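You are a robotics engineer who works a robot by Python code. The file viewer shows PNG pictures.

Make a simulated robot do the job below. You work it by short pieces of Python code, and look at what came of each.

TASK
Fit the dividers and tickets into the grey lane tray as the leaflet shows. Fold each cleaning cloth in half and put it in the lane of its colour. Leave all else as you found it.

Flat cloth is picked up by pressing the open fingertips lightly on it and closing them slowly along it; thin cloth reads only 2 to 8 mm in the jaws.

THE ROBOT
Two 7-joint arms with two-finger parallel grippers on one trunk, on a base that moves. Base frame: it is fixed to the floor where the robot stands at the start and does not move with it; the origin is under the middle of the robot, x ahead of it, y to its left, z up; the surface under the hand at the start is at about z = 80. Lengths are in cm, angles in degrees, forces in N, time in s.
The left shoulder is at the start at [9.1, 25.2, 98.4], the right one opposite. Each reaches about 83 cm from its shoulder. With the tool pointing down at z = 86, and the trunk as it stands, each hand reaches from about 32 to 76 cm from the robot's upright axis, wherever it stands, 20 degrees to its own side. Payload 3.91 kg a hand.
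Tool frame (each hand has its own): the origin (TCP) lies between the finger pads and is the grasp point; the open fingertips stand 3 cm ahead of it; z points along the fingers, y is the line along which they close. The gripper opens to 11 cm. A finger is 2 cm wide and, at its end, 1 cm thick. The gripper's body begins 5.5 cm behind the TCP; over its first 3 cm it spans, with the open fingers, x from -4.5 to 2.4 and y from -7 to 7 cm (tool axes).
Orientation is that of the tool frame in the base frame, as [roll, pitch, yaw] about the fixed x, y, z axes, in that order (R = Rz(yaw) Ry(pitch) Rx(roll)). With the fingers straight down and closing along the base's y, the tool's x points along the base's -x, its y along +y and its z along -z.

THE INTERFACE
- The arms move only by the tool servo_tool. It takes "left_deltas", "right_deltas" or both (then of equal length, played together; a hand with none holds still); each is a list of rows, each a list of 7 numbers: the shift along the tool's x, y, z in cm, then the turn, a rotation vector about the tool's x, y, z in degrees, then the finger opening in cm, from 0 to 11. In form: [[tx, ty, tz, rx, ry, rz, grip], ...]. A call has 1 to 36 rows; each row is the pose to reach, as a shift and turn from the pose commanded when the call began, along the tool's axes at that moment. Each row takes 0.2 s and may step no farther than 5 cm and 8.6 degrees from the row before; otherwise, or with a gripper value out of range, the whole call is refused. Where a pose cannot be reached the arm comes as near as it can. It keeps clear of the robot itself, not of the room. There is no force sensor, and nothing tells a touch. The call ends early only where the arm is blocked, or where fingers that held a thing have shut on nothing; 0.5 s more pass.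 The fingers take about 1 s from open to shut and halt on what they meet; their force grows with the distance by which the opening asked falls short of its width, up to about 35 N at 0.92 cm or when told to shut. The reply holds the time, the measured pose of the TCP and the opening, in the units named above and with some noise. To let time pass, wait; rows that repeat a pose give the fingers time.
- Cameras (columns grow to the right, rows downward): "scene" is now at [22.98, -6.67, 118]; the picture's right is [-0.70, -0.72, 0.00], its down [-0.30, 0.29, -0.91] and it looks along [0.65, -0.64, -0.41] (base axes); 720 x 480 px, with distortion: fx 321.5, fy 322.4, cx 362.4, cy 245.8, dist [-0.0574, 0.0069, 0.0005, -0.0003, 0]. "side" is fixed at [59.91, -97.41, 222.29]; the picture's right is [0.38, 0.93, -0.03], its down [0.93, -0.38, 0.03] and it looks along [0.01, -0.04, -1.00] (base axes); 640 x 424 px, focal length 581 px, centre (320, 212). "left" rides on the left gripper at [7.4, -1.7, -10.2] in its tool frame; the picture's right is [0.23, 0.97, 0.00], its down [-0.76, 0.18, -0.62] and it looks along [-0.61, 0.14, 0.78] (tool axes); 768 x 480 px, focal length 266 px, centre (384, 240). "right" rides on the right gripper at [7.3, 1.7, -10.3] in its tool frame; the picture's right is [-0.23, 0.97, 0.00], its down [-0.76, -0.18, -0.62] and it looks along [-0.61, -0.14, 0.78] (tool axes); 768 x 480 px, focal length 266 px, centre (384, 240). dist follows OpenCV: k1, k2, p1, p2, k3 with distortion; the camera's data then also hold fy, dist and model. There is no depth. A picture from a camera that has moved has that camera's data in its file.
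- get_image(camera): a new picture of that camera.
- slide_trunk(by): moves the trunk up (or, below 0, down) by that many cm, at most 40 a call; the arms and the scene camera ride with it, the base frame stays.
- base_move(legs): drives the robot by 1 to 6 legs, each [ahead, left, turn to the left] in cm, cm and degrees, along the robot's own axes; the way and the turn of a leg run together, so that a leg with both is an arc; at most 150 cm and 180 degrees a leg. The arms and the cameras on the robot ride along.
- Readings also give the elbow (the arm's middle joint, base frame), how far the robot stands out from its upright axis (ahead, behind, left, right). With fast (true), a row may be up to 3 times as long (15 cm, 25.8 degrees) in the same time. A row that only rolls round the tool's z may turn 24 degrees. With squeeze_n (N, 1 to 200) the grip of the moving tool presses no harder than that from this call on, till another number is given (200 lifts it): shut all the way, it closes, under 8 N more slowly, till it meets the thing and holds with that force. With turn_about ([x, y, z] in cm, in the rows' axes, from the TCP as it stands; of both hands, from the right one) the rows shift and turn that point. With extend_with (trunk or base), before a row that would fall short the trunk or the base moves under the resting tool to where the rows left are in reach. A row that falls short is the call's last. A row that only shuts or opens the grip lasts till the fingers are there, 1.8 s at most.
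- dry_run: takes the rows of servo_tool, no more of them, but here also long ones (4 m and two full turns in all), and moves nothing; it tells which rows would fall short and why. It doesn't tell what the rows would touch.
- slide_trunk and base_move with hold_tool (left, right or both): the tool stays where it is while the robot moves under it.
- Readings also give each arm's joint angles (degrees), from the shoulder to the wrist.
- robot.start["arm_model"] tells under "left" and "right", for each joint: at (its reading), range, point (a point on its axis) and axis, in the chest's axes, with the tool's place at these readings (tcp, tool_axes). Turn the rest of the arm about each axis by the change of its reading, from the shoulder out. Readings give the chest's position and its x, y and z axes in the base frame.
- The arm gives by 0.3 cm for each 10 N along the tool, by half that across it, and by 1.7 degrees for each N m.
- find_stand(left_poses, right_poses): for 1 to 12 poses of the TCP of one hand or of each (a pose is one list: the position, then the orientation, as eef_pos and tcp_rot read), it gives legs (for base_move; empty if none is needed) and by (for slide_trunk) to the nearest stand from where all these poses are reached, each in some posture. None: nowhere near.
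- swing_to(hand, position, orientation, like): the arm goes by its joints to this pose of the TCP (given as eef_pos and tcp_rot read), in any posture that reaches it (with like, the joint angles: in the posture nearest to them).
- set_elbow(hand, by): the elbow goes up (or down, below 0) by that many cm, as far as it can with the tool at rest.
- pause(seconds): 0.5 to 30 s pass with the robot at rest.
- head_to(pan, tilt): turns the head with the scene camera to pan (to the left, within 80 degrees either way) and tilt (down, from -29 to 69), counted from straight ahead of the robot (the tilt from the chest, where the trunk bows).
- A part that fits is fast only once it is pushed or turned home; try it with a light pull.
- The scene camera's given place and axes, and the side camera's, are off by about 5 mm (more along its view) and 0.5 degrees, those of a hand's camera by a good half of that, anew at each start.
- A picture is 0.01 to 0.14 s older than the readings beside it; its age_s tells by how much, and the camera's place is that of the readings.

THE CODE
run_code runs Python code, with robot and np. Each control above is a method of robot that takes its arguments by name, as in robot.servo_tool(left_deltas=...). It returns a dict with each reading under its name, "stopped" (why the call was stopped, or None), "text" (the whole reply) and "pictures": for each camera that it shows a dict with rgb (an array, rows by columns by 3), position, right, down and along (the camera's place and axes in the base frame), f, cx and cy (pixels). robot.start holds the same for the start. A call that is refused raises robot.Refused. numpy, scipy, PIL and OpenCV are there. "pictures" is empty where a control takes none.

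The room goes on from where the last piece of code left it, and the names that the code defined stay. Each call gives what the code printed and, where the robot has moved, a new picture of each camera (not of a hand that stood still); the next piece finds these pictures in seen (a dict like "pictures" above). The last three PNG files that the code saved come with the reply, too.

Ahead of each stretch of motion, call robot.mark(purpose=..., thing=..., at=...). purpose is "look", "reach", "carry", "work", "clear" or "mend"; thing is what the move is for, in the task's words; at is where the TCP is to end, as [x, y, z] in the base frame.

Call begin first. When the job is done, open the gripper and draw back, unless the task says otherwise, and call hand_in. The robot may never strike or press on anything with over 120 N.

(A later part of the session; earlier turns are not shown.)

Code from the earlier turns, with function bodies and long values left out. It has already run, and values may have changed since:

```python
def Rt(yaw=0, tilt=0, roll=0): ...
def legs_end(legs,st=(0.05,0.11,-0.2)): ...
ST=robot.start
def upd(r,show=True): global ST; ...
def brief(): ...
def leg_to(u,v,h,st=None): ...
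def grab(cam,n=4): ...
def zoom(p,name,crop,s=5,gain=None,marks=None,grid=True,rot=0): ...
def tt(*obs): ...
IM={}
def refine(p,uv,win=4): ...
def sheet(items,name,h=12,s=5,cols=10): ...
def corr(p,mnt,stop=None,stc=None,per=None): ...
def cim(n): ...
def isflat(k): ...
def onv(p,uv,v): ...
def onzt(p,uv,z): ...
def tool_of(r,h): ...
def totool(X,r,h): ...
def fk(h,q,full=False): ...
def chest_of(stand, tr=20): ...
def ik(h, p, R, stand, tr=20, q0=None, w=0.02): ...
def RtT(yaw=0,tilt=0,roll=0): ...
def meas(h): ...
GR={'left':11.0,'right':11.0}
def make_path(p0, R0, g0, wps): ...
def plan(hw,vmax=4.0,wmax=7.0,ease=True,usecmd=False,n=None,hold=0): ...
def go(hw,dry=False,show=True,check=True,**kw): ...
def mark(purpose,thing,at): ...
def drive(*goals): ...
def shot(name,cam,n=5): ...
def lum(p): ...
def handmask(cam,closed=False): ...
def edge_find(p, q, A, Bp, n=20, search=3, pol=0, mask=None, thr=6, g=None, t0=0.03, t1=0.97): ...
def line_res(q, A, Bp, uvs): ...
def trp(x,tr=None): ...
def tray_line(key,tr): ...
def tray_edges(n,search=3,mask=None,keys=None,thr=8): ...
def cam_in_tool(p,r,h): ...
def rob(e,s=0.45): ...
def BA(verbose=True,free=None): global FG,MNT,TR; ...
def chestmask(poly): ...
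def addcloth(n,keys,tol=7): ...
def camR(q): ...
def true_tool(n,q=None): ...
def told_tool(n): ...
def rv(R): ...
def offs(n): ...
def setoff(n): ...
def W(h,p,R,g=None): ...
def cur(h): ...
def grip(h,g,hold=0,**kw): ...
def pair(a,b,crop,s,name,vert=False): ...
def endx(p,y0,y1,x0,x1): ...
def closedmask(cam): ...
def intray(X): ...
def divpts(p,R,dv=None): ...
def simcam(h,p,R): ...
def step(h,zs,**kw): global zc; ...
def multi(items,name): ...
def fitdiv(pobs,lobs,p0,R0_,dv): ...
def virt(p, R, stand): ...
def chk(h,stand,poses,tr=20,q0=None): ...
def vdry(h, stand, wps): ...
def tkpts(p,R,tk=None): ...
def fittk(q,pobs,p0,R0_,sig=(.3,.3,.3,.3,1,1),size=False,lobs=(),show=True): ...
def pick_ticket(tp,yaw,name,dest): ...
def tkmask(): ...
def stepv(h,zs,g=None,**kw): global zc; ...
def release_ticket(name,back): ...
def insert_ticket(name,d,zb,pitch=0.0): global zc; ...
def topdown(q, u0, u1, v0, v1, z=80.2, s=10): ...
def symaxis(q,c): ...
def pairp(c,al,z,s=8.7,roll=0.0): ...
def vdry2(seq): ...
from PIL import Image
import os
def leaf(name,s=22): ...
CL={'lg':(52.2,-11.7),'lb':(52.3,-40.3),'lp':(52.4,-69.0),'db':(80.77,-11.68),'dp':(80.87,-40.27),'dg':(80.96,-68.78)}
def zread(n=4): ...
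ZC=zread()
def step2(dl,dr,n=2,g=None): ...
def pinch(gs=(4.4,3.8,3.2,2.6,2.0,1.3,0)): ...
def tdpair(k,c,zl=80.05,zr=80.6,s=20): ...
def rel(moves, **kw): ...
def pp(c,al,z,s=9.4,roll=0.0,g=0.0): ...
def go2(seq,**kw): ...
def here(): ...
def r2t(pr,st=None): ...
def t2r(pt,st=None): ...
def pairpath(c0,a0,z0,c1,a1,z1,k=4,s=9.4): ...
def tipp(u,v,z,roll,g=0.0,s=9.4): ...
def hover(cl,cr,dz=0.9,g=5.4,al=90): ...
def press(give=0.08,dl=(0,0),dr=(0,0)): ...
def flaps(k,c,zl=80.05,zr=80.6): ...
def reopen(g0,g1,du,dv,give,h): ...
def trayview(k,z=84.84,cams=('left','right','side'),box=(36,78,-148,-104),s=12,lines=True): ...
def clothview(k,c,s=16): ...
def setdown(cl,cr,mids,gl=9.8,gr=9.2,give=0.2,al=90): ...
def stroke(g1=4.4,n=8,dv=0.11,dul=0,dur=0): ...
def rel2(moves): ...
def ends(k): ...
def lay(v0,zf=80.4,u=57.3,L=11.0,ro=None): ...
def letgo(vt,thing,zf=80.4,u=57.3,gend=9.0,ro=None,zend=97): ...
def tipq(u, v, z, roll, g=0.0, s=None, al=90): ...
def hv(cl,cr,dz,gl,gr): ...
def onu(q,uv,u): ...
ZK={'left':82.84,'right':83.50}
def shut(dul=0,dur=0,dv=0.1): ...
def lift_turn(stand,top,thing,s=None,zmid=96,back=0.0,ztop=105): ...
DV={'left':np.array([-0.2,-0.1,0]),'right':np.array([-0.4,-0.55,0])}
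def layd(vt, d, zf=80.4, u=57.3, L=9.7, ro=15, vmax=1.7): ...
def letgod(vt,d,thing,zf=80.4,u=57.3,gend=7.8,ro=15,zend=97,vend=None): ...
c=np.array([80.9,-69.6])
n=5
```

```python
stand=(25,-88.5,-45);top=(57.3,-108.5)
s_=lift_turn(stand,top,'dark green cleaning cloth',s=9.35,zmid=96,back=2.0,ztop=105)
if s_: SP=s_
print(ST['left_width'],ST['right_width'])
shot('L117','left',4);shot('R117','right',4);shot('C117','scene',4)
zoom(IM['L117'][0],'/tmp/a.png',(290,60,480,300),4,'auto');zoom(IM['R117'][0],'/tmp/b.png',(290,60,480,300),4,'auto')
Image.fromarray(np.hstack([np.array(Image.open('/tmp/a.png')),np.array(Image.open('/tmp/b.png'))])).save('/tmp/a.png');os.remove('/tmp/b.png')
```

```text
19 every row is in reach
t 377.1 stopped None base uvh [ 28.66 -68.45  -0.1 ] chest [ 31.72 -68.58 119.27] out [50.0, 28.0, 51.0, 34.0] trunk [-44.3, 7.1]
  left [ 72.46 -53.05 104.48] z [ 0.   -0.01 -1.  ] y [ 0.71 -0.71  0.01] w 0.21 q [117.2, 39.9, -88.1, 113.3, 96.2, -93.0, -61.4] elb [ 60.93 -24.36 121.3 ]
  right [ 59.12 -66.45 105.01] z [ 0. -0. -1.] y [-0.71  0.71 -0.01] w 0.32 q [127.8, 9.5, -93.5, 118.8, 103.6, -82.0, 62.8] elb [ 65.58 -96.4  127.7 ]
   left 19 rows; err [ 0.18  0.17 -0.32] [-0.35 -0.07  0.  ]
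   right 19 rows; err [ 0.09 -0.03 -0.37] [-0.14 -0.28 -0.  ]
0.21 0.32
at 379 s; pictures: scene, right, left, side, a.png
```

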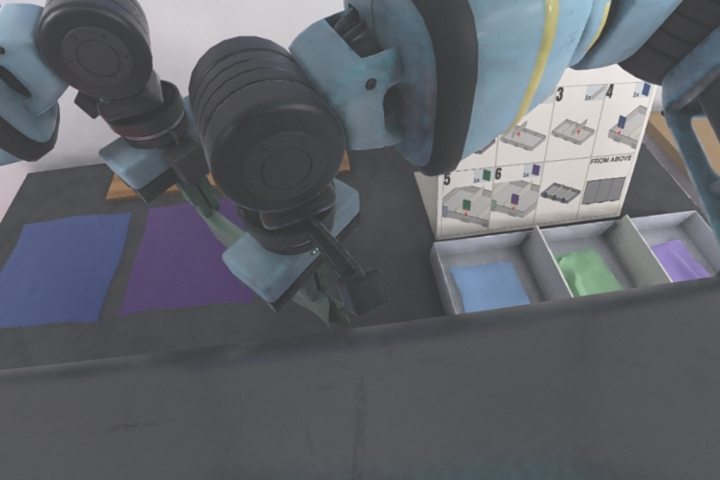

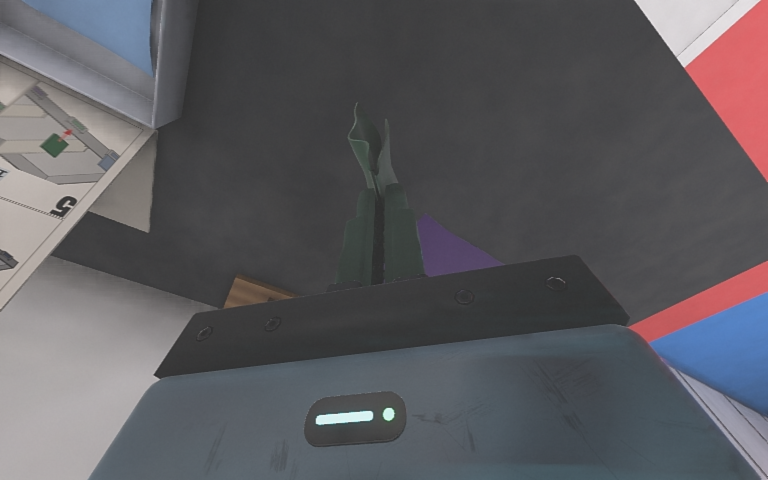

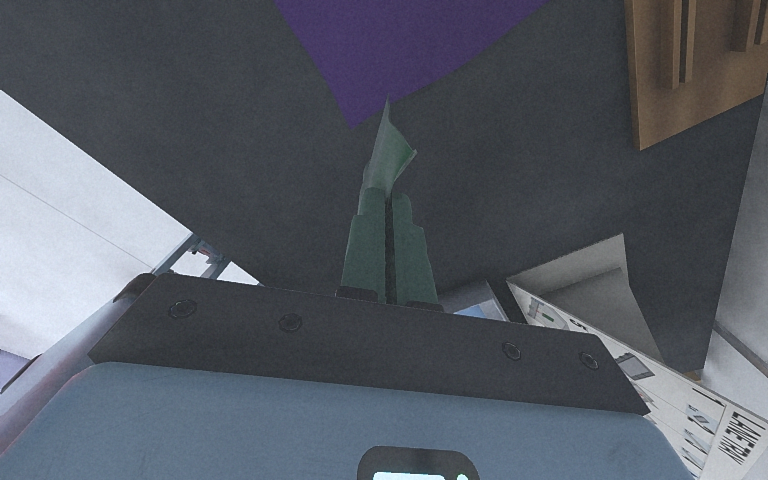

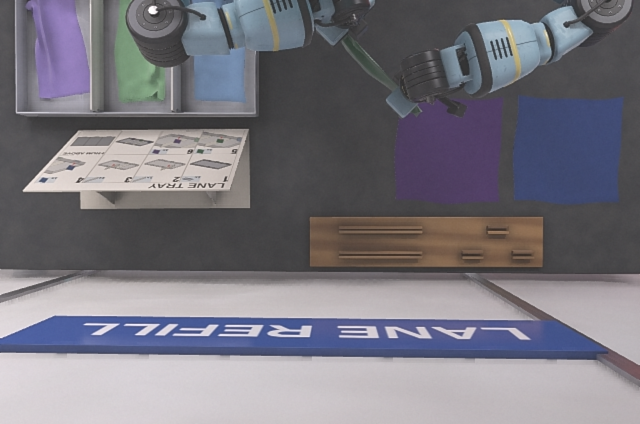

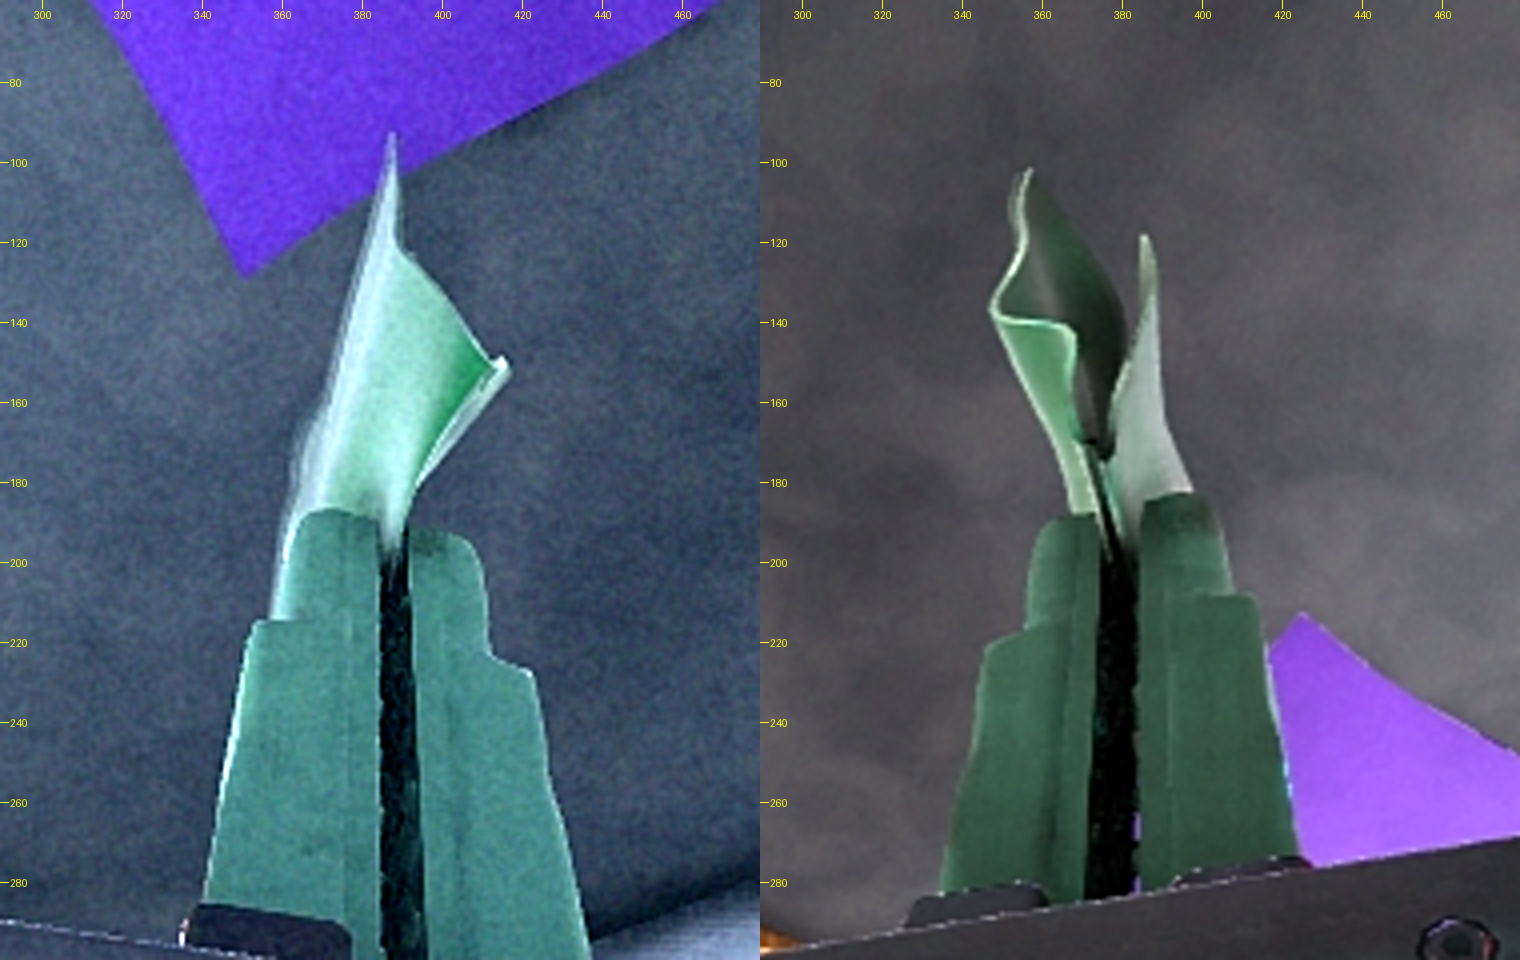

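```python
mark('carry','dark green cleaning cloth',[57.3,-108.5,105])
drive(stand)
trayview(118,box=(36,78,-138,-94))
print(meas('left')[0],meas('right')[0])
```

```text
t 382.2 stopped None base uvh [ 24.94 -88.38 -44.6 ] chest [ 27.27 -90.86 119.29] out [50.0, 28.0, 51.0, 34.0] trunk [-44.4, 7.0]
  left [  67.14 -108.38  104.42] z [ 0. -0. -1.] y [ 0.01 -1.    0.  ] w 0.21 q [117.1, 39.8, -88.2, 113.3, 96.1, -93.1, -61.2] elb [ 79.1  -79.94 121.31]
  right [  48.31 -108.65  105.02] z [ 0. -0. -1.] y [-0.01  1.   -0.  ] w 0.34 q [127.7, 9.5, -93.4, 118.7, 103.6, -82.0, 62.6] elb [  31.89 -134.37  127.71]
[  67.14 -108.38  104.42] [  48.31 -108.65  105.02]
at 384 s; pictures: scene, right, left, side, td.png
```

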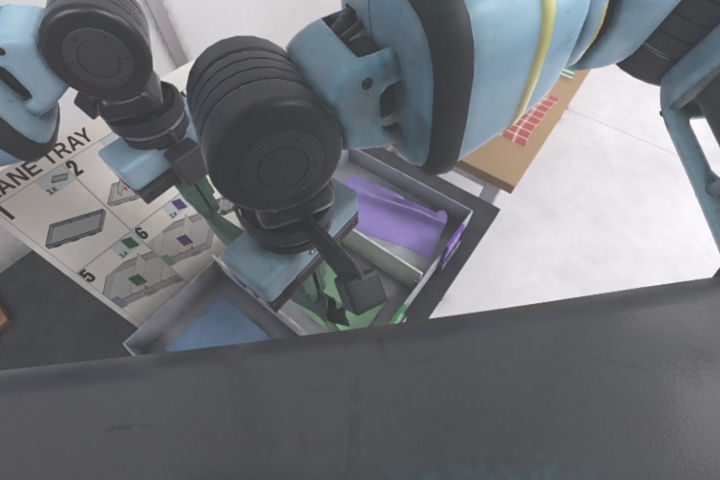

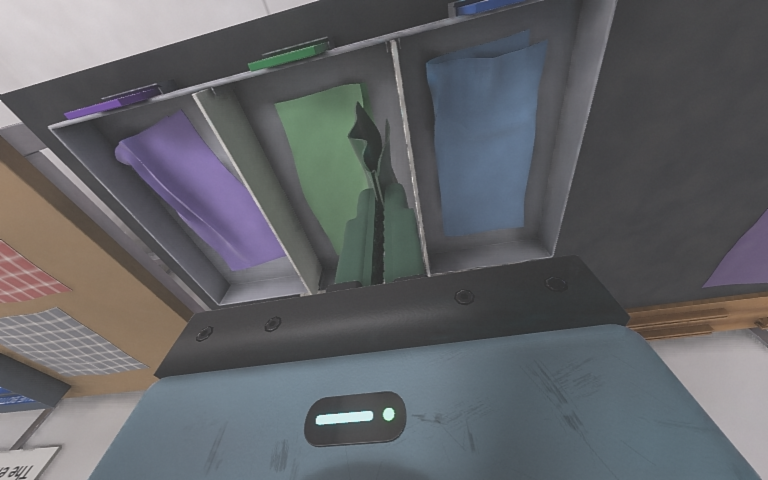

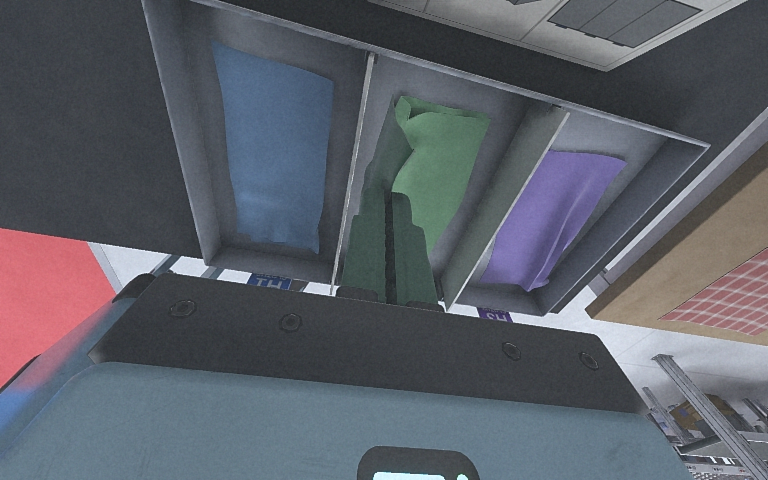

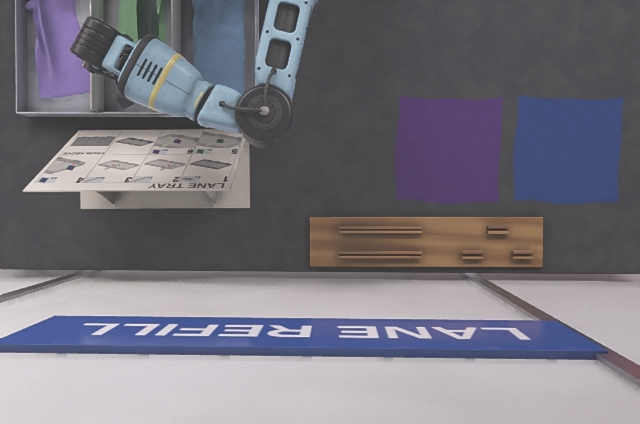

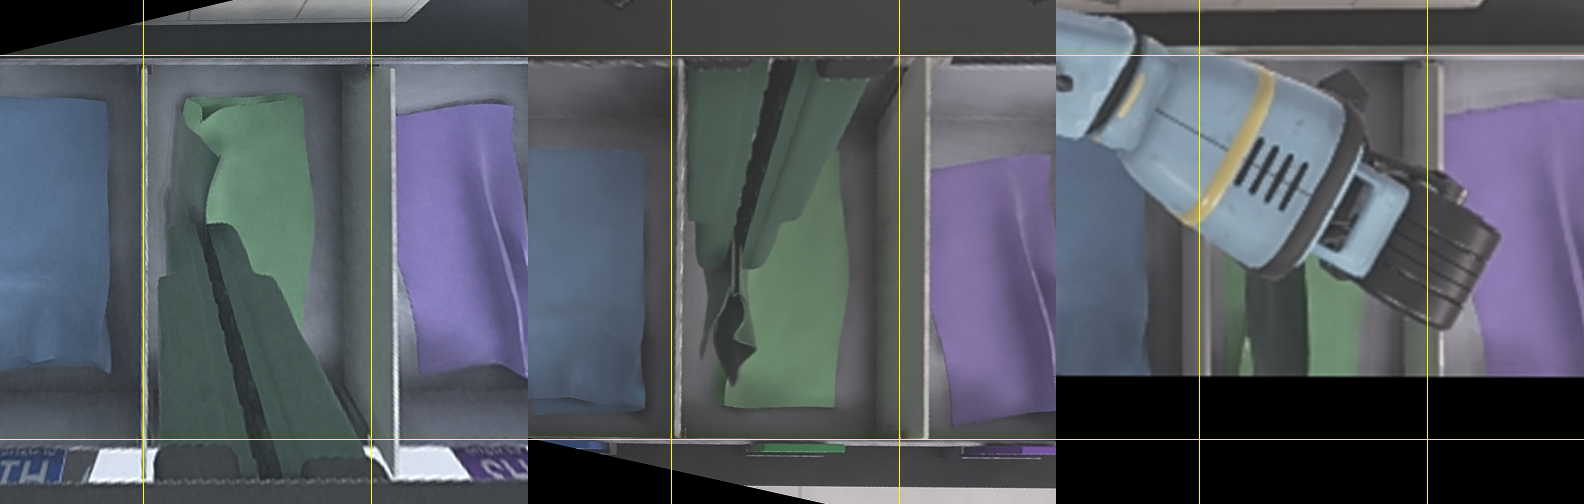

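```python
DV['left']=np.array([-0.3,-0.15,0]);DV['right']=np.array([-0.3,-0.55,0])
mark('carry','dark green cleaning cloth',[56.8,-118.7,84.8])
layd(-119.3,-1,zf=80.9,u=56.8,L=10.5)
trayview(119,z=81.0,box=(36,78,-138,-94))
```

```text
18 every row is in reach
t 388.5 stopped None base uvh [ 24.93 -88.4  -44.6 ] chest [ 27.31 -90.84 119.26] out [60.0, 28.0, 34.0, 45.0] trunk [-44.4, 7.0]
  left [  65.84 -120.12   84.59] z [ 0.    0.26 -0.97] y [ 0.   -0.97 -0.26] w 0.21 q [99.2, 8.4, -98.9, 67.4, 86.4, -90.2, -75.0] elb [ 70.84 -95.75 110.92]
  right [  47.21 -120.5    85.14] z [-0.    0.25 -0.97] y [0.   0.97 0.25] w 0.34 q [106.2, 28.5, -110.4, 108.9, 90.4, -61.5, 33.5] elb [  23.04 -140.98  114.6 ]
   left 18 rows; err [-0.01  0.03  0.01] [ 0.1 -0.2  0. ]
   right 18 rows; err [ 0.06  0.05 -0.02] [-0.4  0.1 -0.1]
at 388 s; pictures: scene, right, left, side, td.png
```

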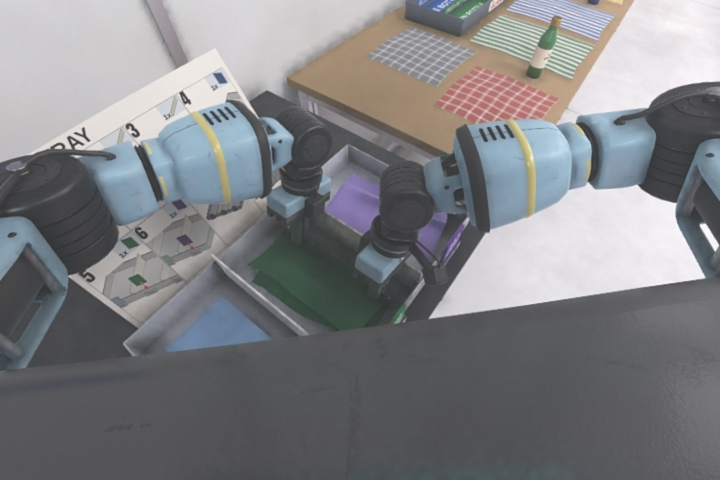

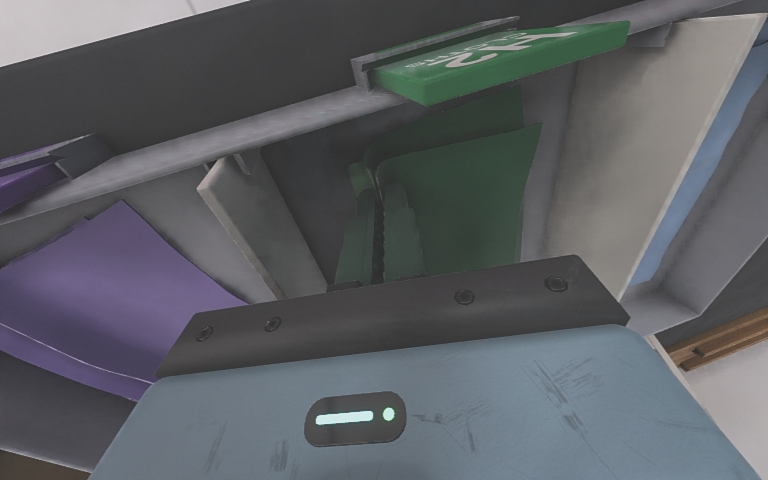

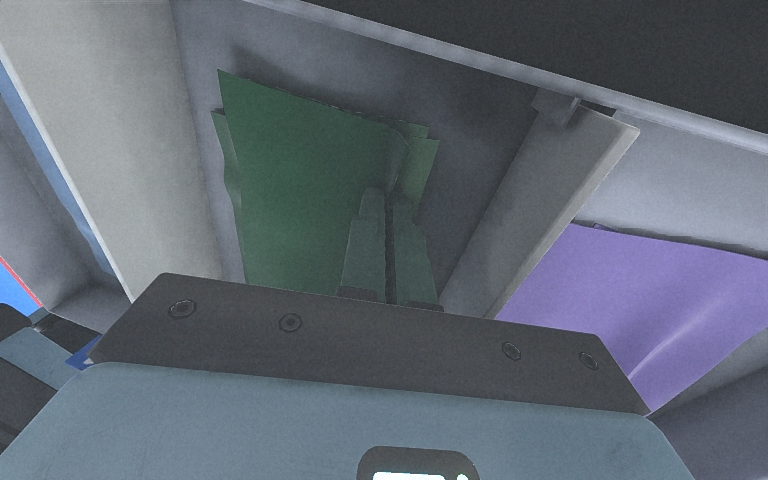

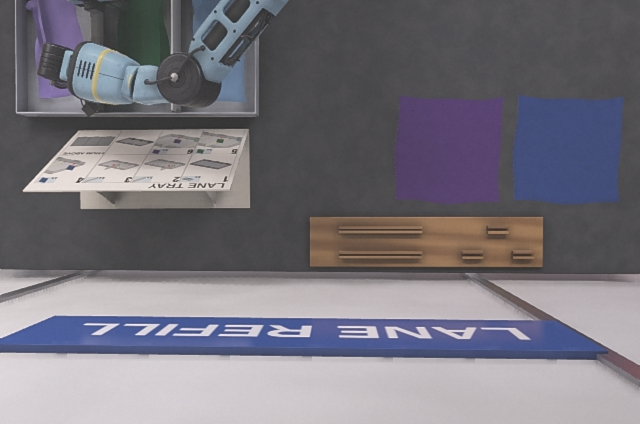

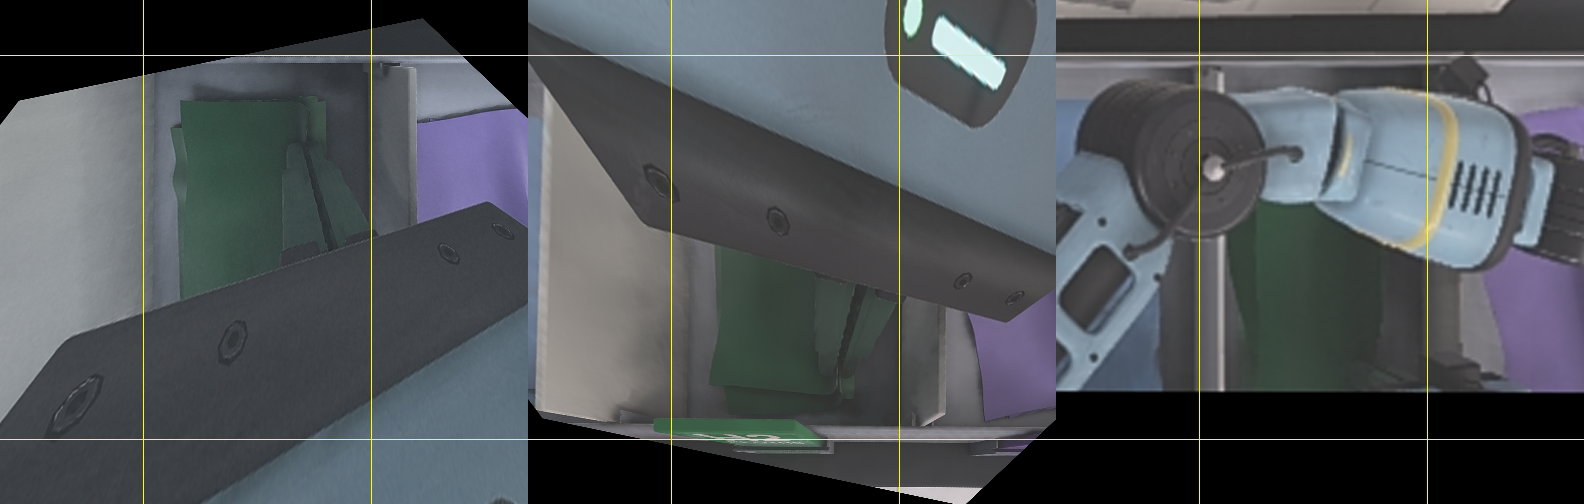

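```python
letgod(-119.3,-1,'dark green cleaning cloth',zf=80.9,u=56.8)
trayview(120,z=81.0,box=(36,78,-138,-94))
```

```text
t 391.4 stopped None base uvh [ 24.93 -88.4  -44.6 ] chest [ 27.31 -90.83 119.26] out [54.0, 28.0, 44.0, 40.0] trunk [-44.4, 7.0]
  left [  65.88 -115.46   99.57] z [-0. -0. -1.] y [-0. -1.  0.] w 7.85 q [111.7, 27.9, -90.1, 100.5, 90.0, -89.7, -62.8] elb [ 77.36 -86.71 118.61]
  right [  47.15 -115.91  100.12] z [ 0.  0. -1.] y [0. 1. 0.] w 7.75 q [125.5, 20.3, -102.4, 121.2, 97.5, -77.0, 54.2] elb [  27.08 -138.42  125.6 ]
   left 9 rows; err [ 0.03 -0.01  0.05] [-0.2  0.1 -0.1]
   right 9 rows; err [-0.   -0.06  0.02] [ 0.  -0.  -0.2]
at 391 s; pictures: scene, right, left, side, td.png
```

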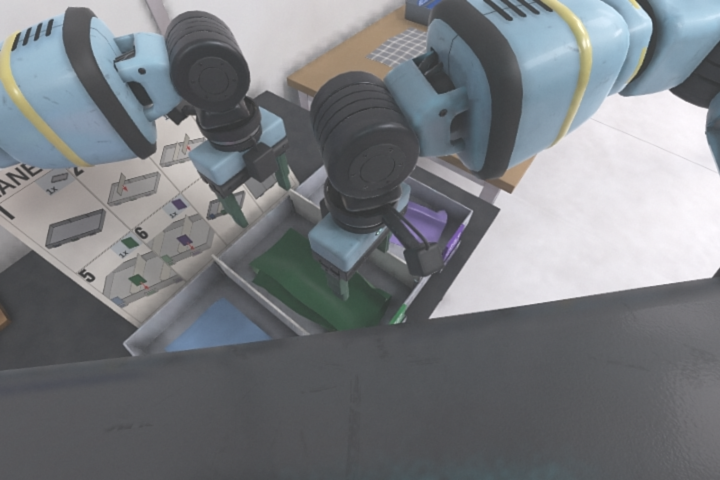

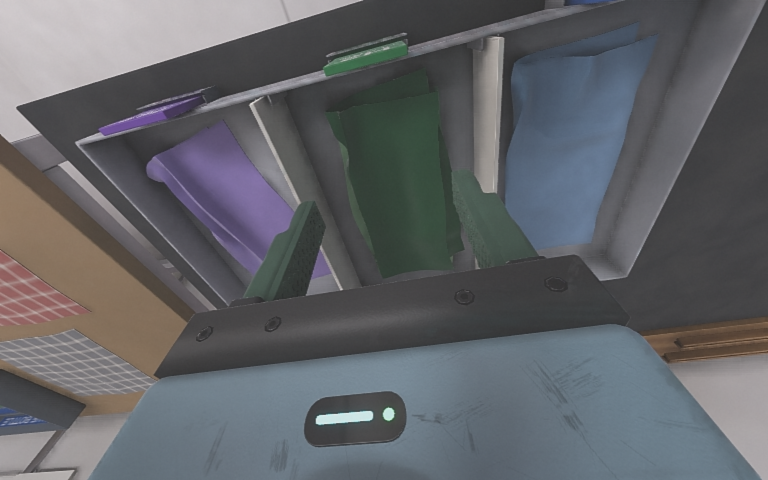

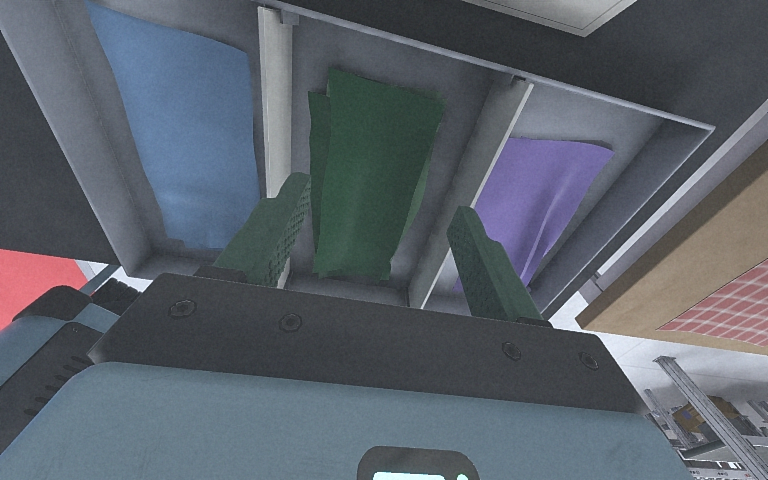

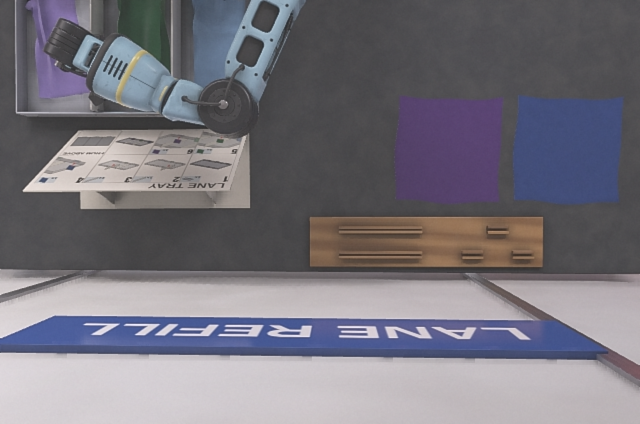

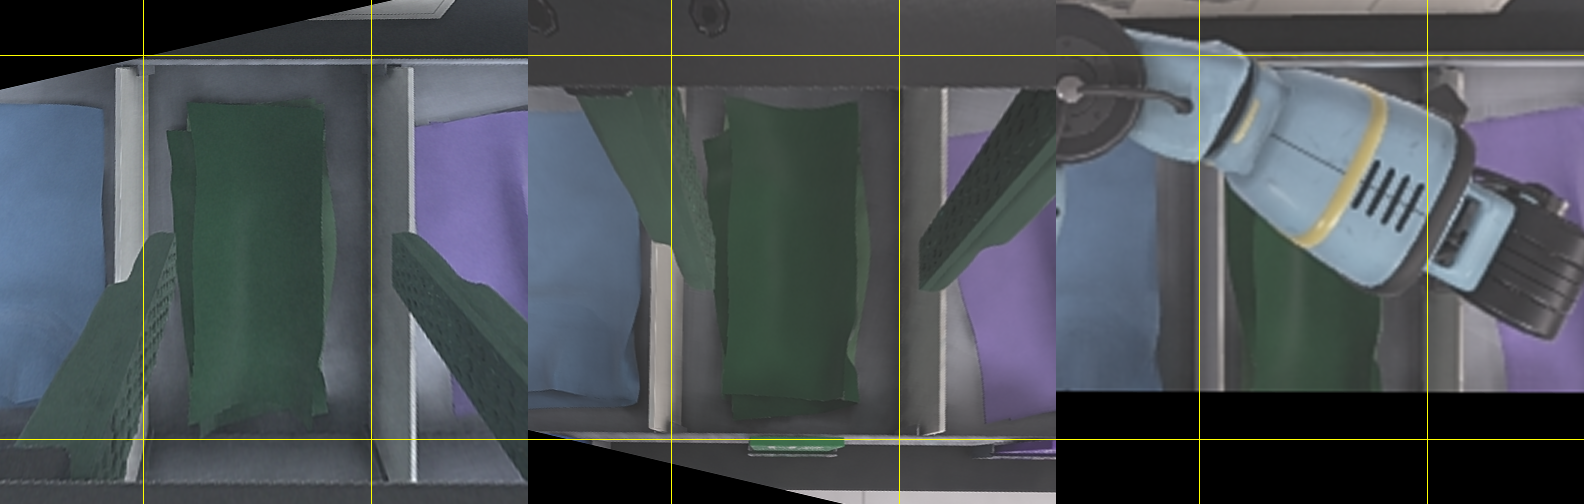

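```python
mark('reach','dark purple cleaning cloth',[80.9,-40.3,83])
drive((28.5,-40.3,0))
c=list(CL['dp'])
clothview(121,c)
print(meas('left')[0],meas('right')[0])
```

```text
t 396.1 stopped None base uvh [ 28.38 -41.08  -0.1 ] chest [ 31.71 -41.09 119.24] out [54.0, 28.0, 44.0, 40.0] trunk [-44.4, 7.1]
  left [ 76.5  -31.62  99.46] z [-0. -0. -1.] y [ 0.7  -0.71  0.  ] w 7.85 q [111.6, 27.9, -90.2, 100.5, 90.1, -89.7, -62.8] elb [ 64.51  -3.04 118.59]
  right [ 63.43 -45.07 100.12] z [-0.  0. -1.] y [-0.7   0.72  0.  ] w 7.75 q [125.4, 20.3, -102.3, 121.2, 97.5, -77.0, 54.2] elb [ 64.85 -75.14 125.6 ]
[ 76.5  -31.62  99.46] [ 63.43 -45.07 100.12]
at 396 s; pictures: scene, right, left, side, td.png
```

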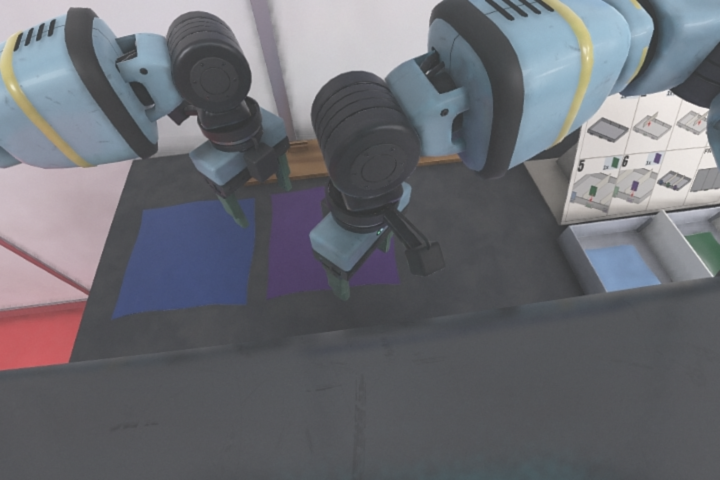

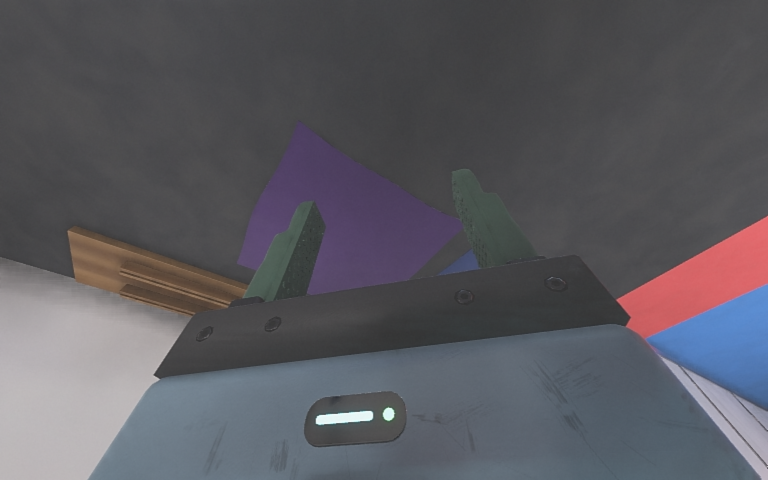

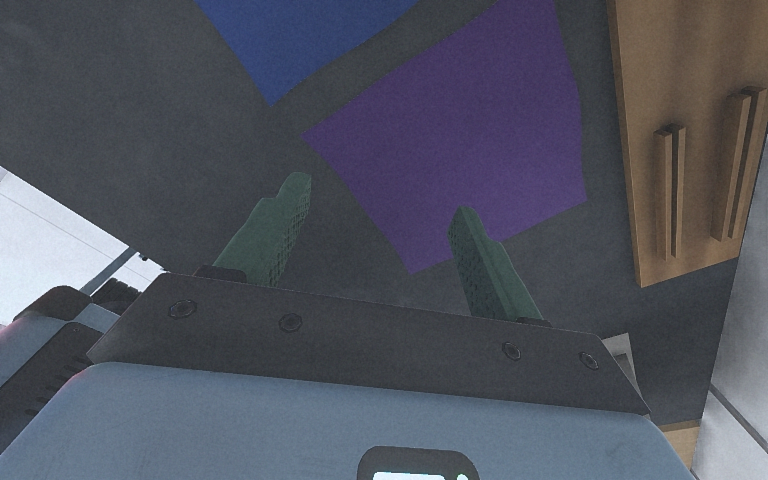

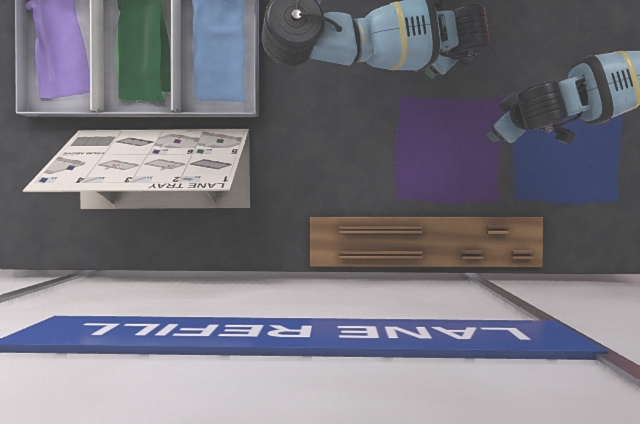

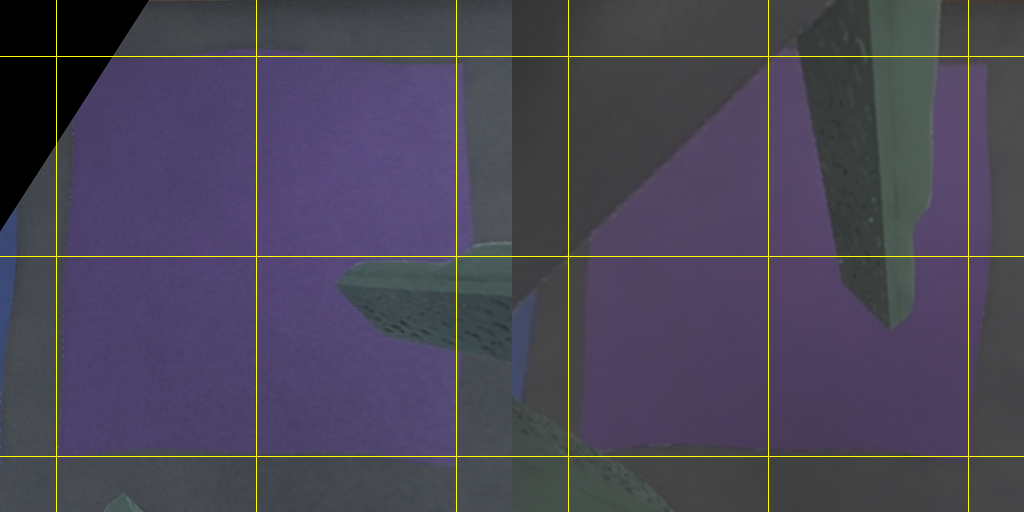

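```python
def setdown2(cl,cr,mids,g=7.8,gives=(0.38,0.2),al=90):
    def at(dz): return {'left':(np.array([cl[0],cl[1],ZK['left']+dz]),RtT(al-180),g),'right':(np.array([cr[0],cr[1],ZK['right']+dz]),RtT(al),g)}
    rows,poses=plan({h:[x[h] for x in mids+[at(3.0),at(0.7)]] for h in ('left','right')},vmax=3,wmax=6)
    for h,give in zip(('left','right'),gives):
        last=rows[h][-1];p,R=meas(h)
        for dz in (0.5,0.7+give*0.4,0.7+give):
            rows[h].append([float(x) for x in np.array(last[:3])+R.T@np.array([0,0,-dz])]+last[3:])
        ZC[h]=ZK[h]-give;GR[h]=last[6]
    t=robot.dry_run(left_deltas=rows['left'],right_deltas=rows['right'])['text'];print(len(rows['left']),t)
    if 'every row is in reach' not in t: return False
    r=robot.servo_tool(left_deltas=rows['left'],right_deltas=rows['right']);upd(r)
    for h in rows: print(h,'give',round(meas(h)[0][2]-ZC[h],2))
    return True
c=[80.9,-41.2]
ok=setdown2((81.0,-30.9),(80.75,-51.4),[pp((77.5,-40.5),75,94,s=10,g=7.8)],gives=(0.36,0.17))
if ok:
    flaps(122,c)
    gl=meas('left')[0][2]-ZC['left'];gr=meas('right')[0][2]-ZC['right']
    if 0.25<gl<0.5 and 0.1<gr<0.35:
        n=10
        rel({'left':[((0,-0.11*i,0),7.8-0.36*i) for i in range(1,n+1)],'right':[((0,0,0),7.8-0.36*i) for i in range(1,n+1)]})
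    tdpair(123,c);ends(123);flaps(123,c)
```

```text
15 every row is in reach
t 399.7 stopped None base uvh [ 28.36 -41.05  -0.1 ] chest [ 31.57 -41.02 119.32] out [58.0, 28.0, 42.0, 42.0] trunk [-44.4, 7.1]
  left [ 80.99 -30.88  82.81] z [ 0.  0. -1.] y [1. 0. 0.] w 7.88 q [96.0, 22.1, -96.1, 81.0, 77.4, -76.3, -28.5] elb [ 64.3   -6.15 109.7 ]
  right [ 80.72 -51.36  83.58] z [-0. -0. -1.] y [-1. -0.  0.] w 7.75 q [105.8, 20.4, -110.0, 82.3, 87.4, -67.6, -26.9] elb [ 65.33 -75.26 114.4 ]
left give 0.33
right give 0.25
left: far edge 92.83 near edge 68.78 len 24.05 | flaps far 7.89 near 8.28 w 7.88
right: far edge 93.23 near edge 68.23 len 25.00 | flaps far 8.63 near 8.62 w 7.75
left t 402.0 cmd 82.48 meas 82.80 give 0.32 [ 80.93 -31.74] w 4.01 None
right t 402.0 cmd 83.33 meas 83.55 give 0.22 [ 80.65 -51.24] w 4.22 None
left: far edge 91.38 near edge 69.18 len 22.20 | flaps far 8.44 near 9.75 w 4.01
right: far edge 92.08 near edge 69.28 len 22.80 | flaps far 9.31 near 9.27 w 4.22
at 402 s; pictures: scene, right, left, side, td.png, a.png
```

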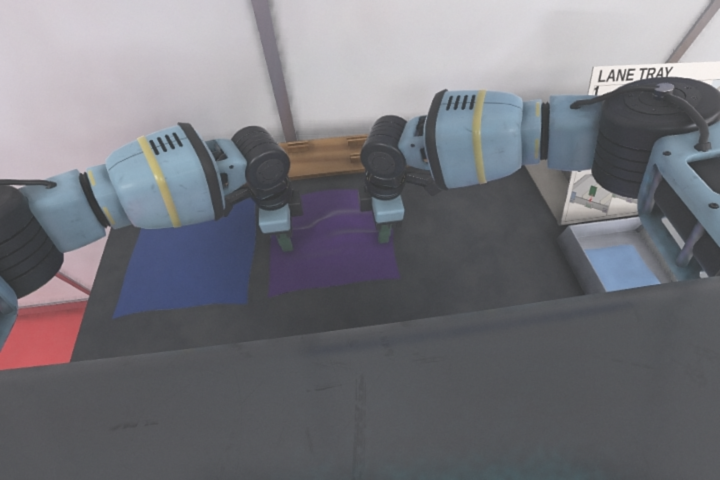

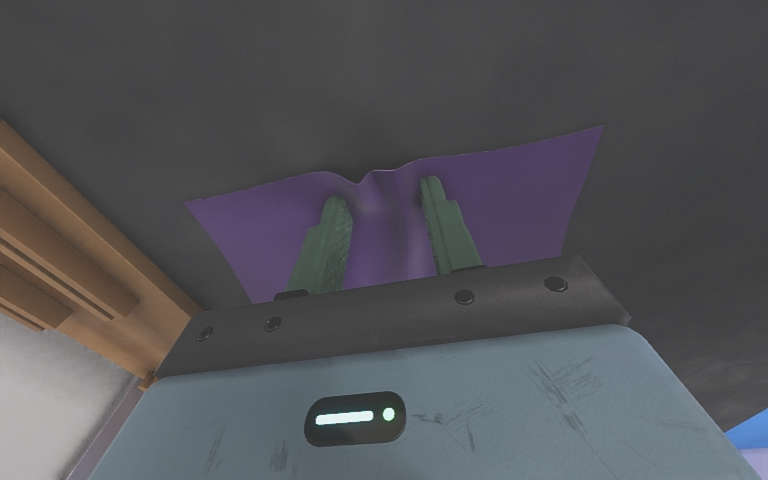

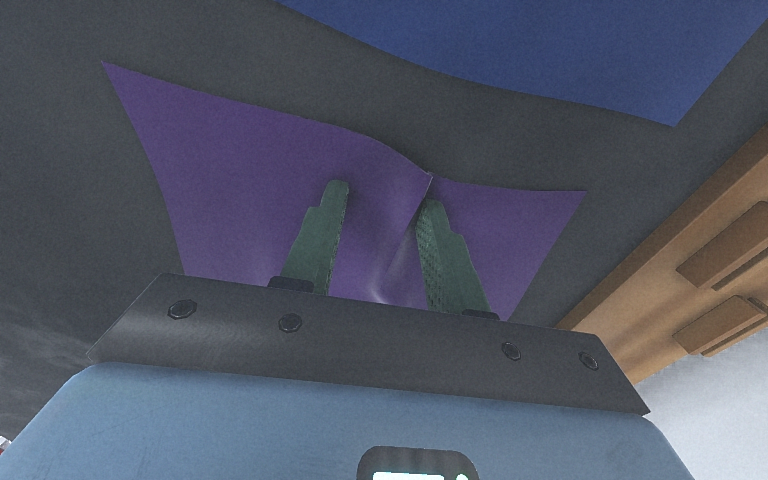

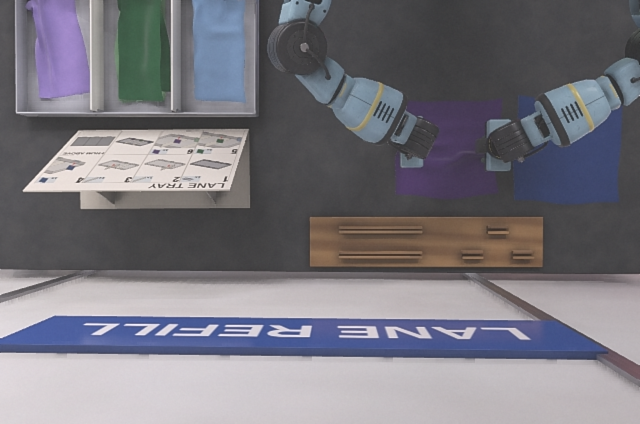

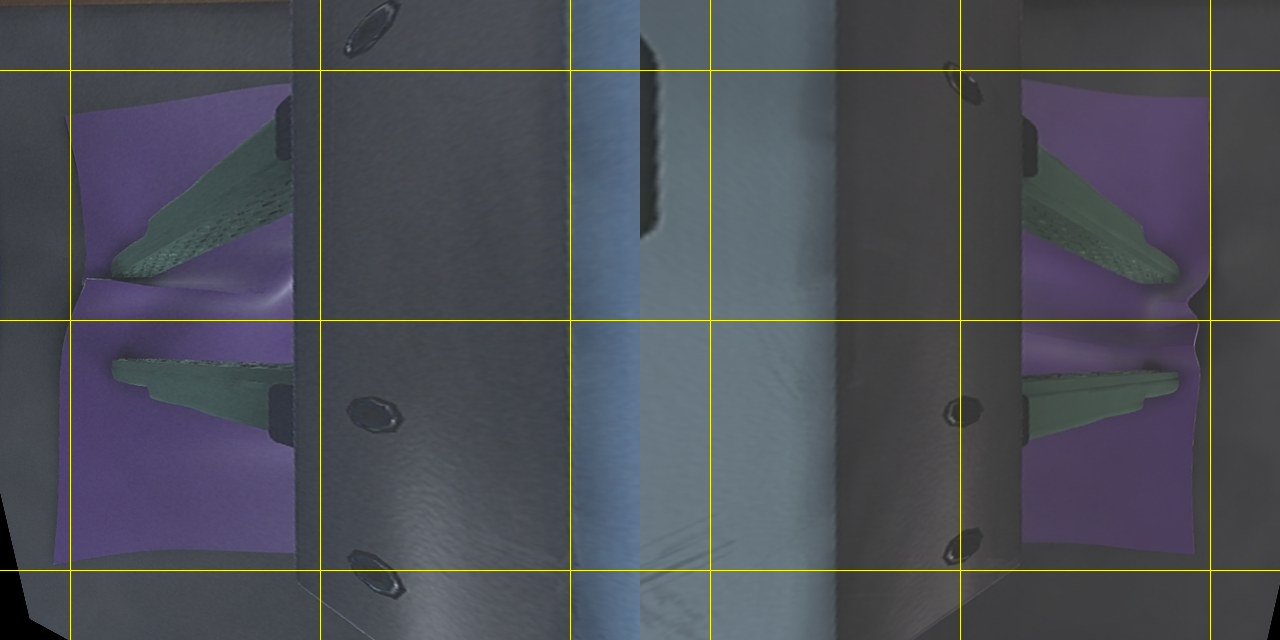

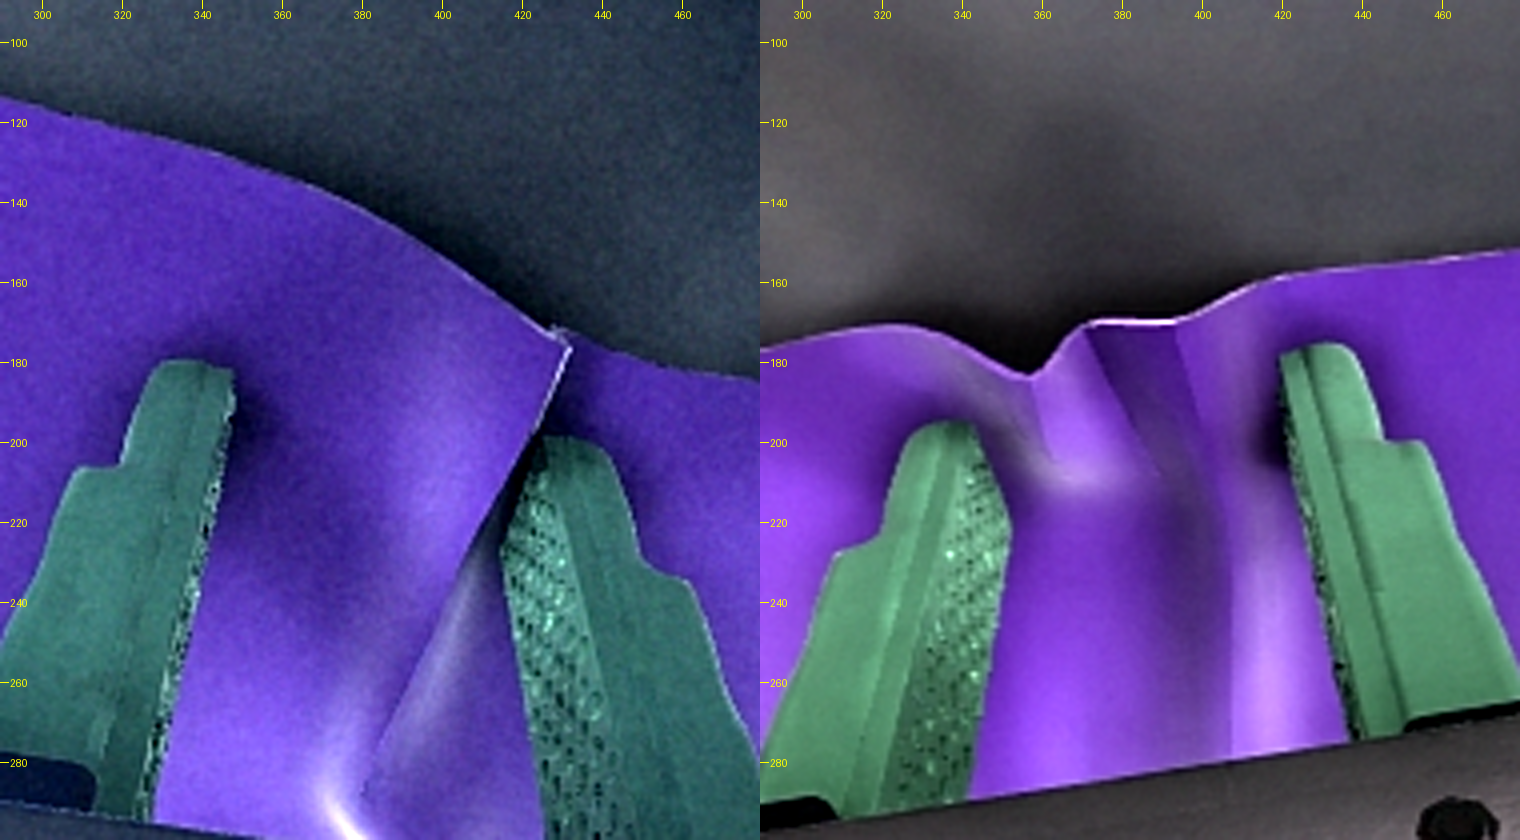

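```python
n=5
rel({'left':[((-1.0*i/n,0,0),4.05+(2.3-4.05)*i/n) for i in range(1,n+1)],'right':[((0,0,0),4.2+(2.4-4.2)*i/n) for i in range(1,n+1)]})
tdpair(124,c);ends(124);flaps(124,c)
```

```text
left t 403.4 cmd 82.48 meas 82.81 give 0.33 [ 80.16 -31.85] w 2.21 None
right t 403.4 cmd 83.33 meas 83.55 give 0.22 [ 80.68 -51.26] w 2.23 None
left: far edge 89.98 near edge 69.33 len 20.65 | flaps far 8.71 near 9.73 w 2.21
right: far edge 91.08 near edge 70.33 len 20.75 | flaps far 9.28 near 9.24 w 2.23
at 403 s; pictures: scene, right, left, side, td.png, a.png
```

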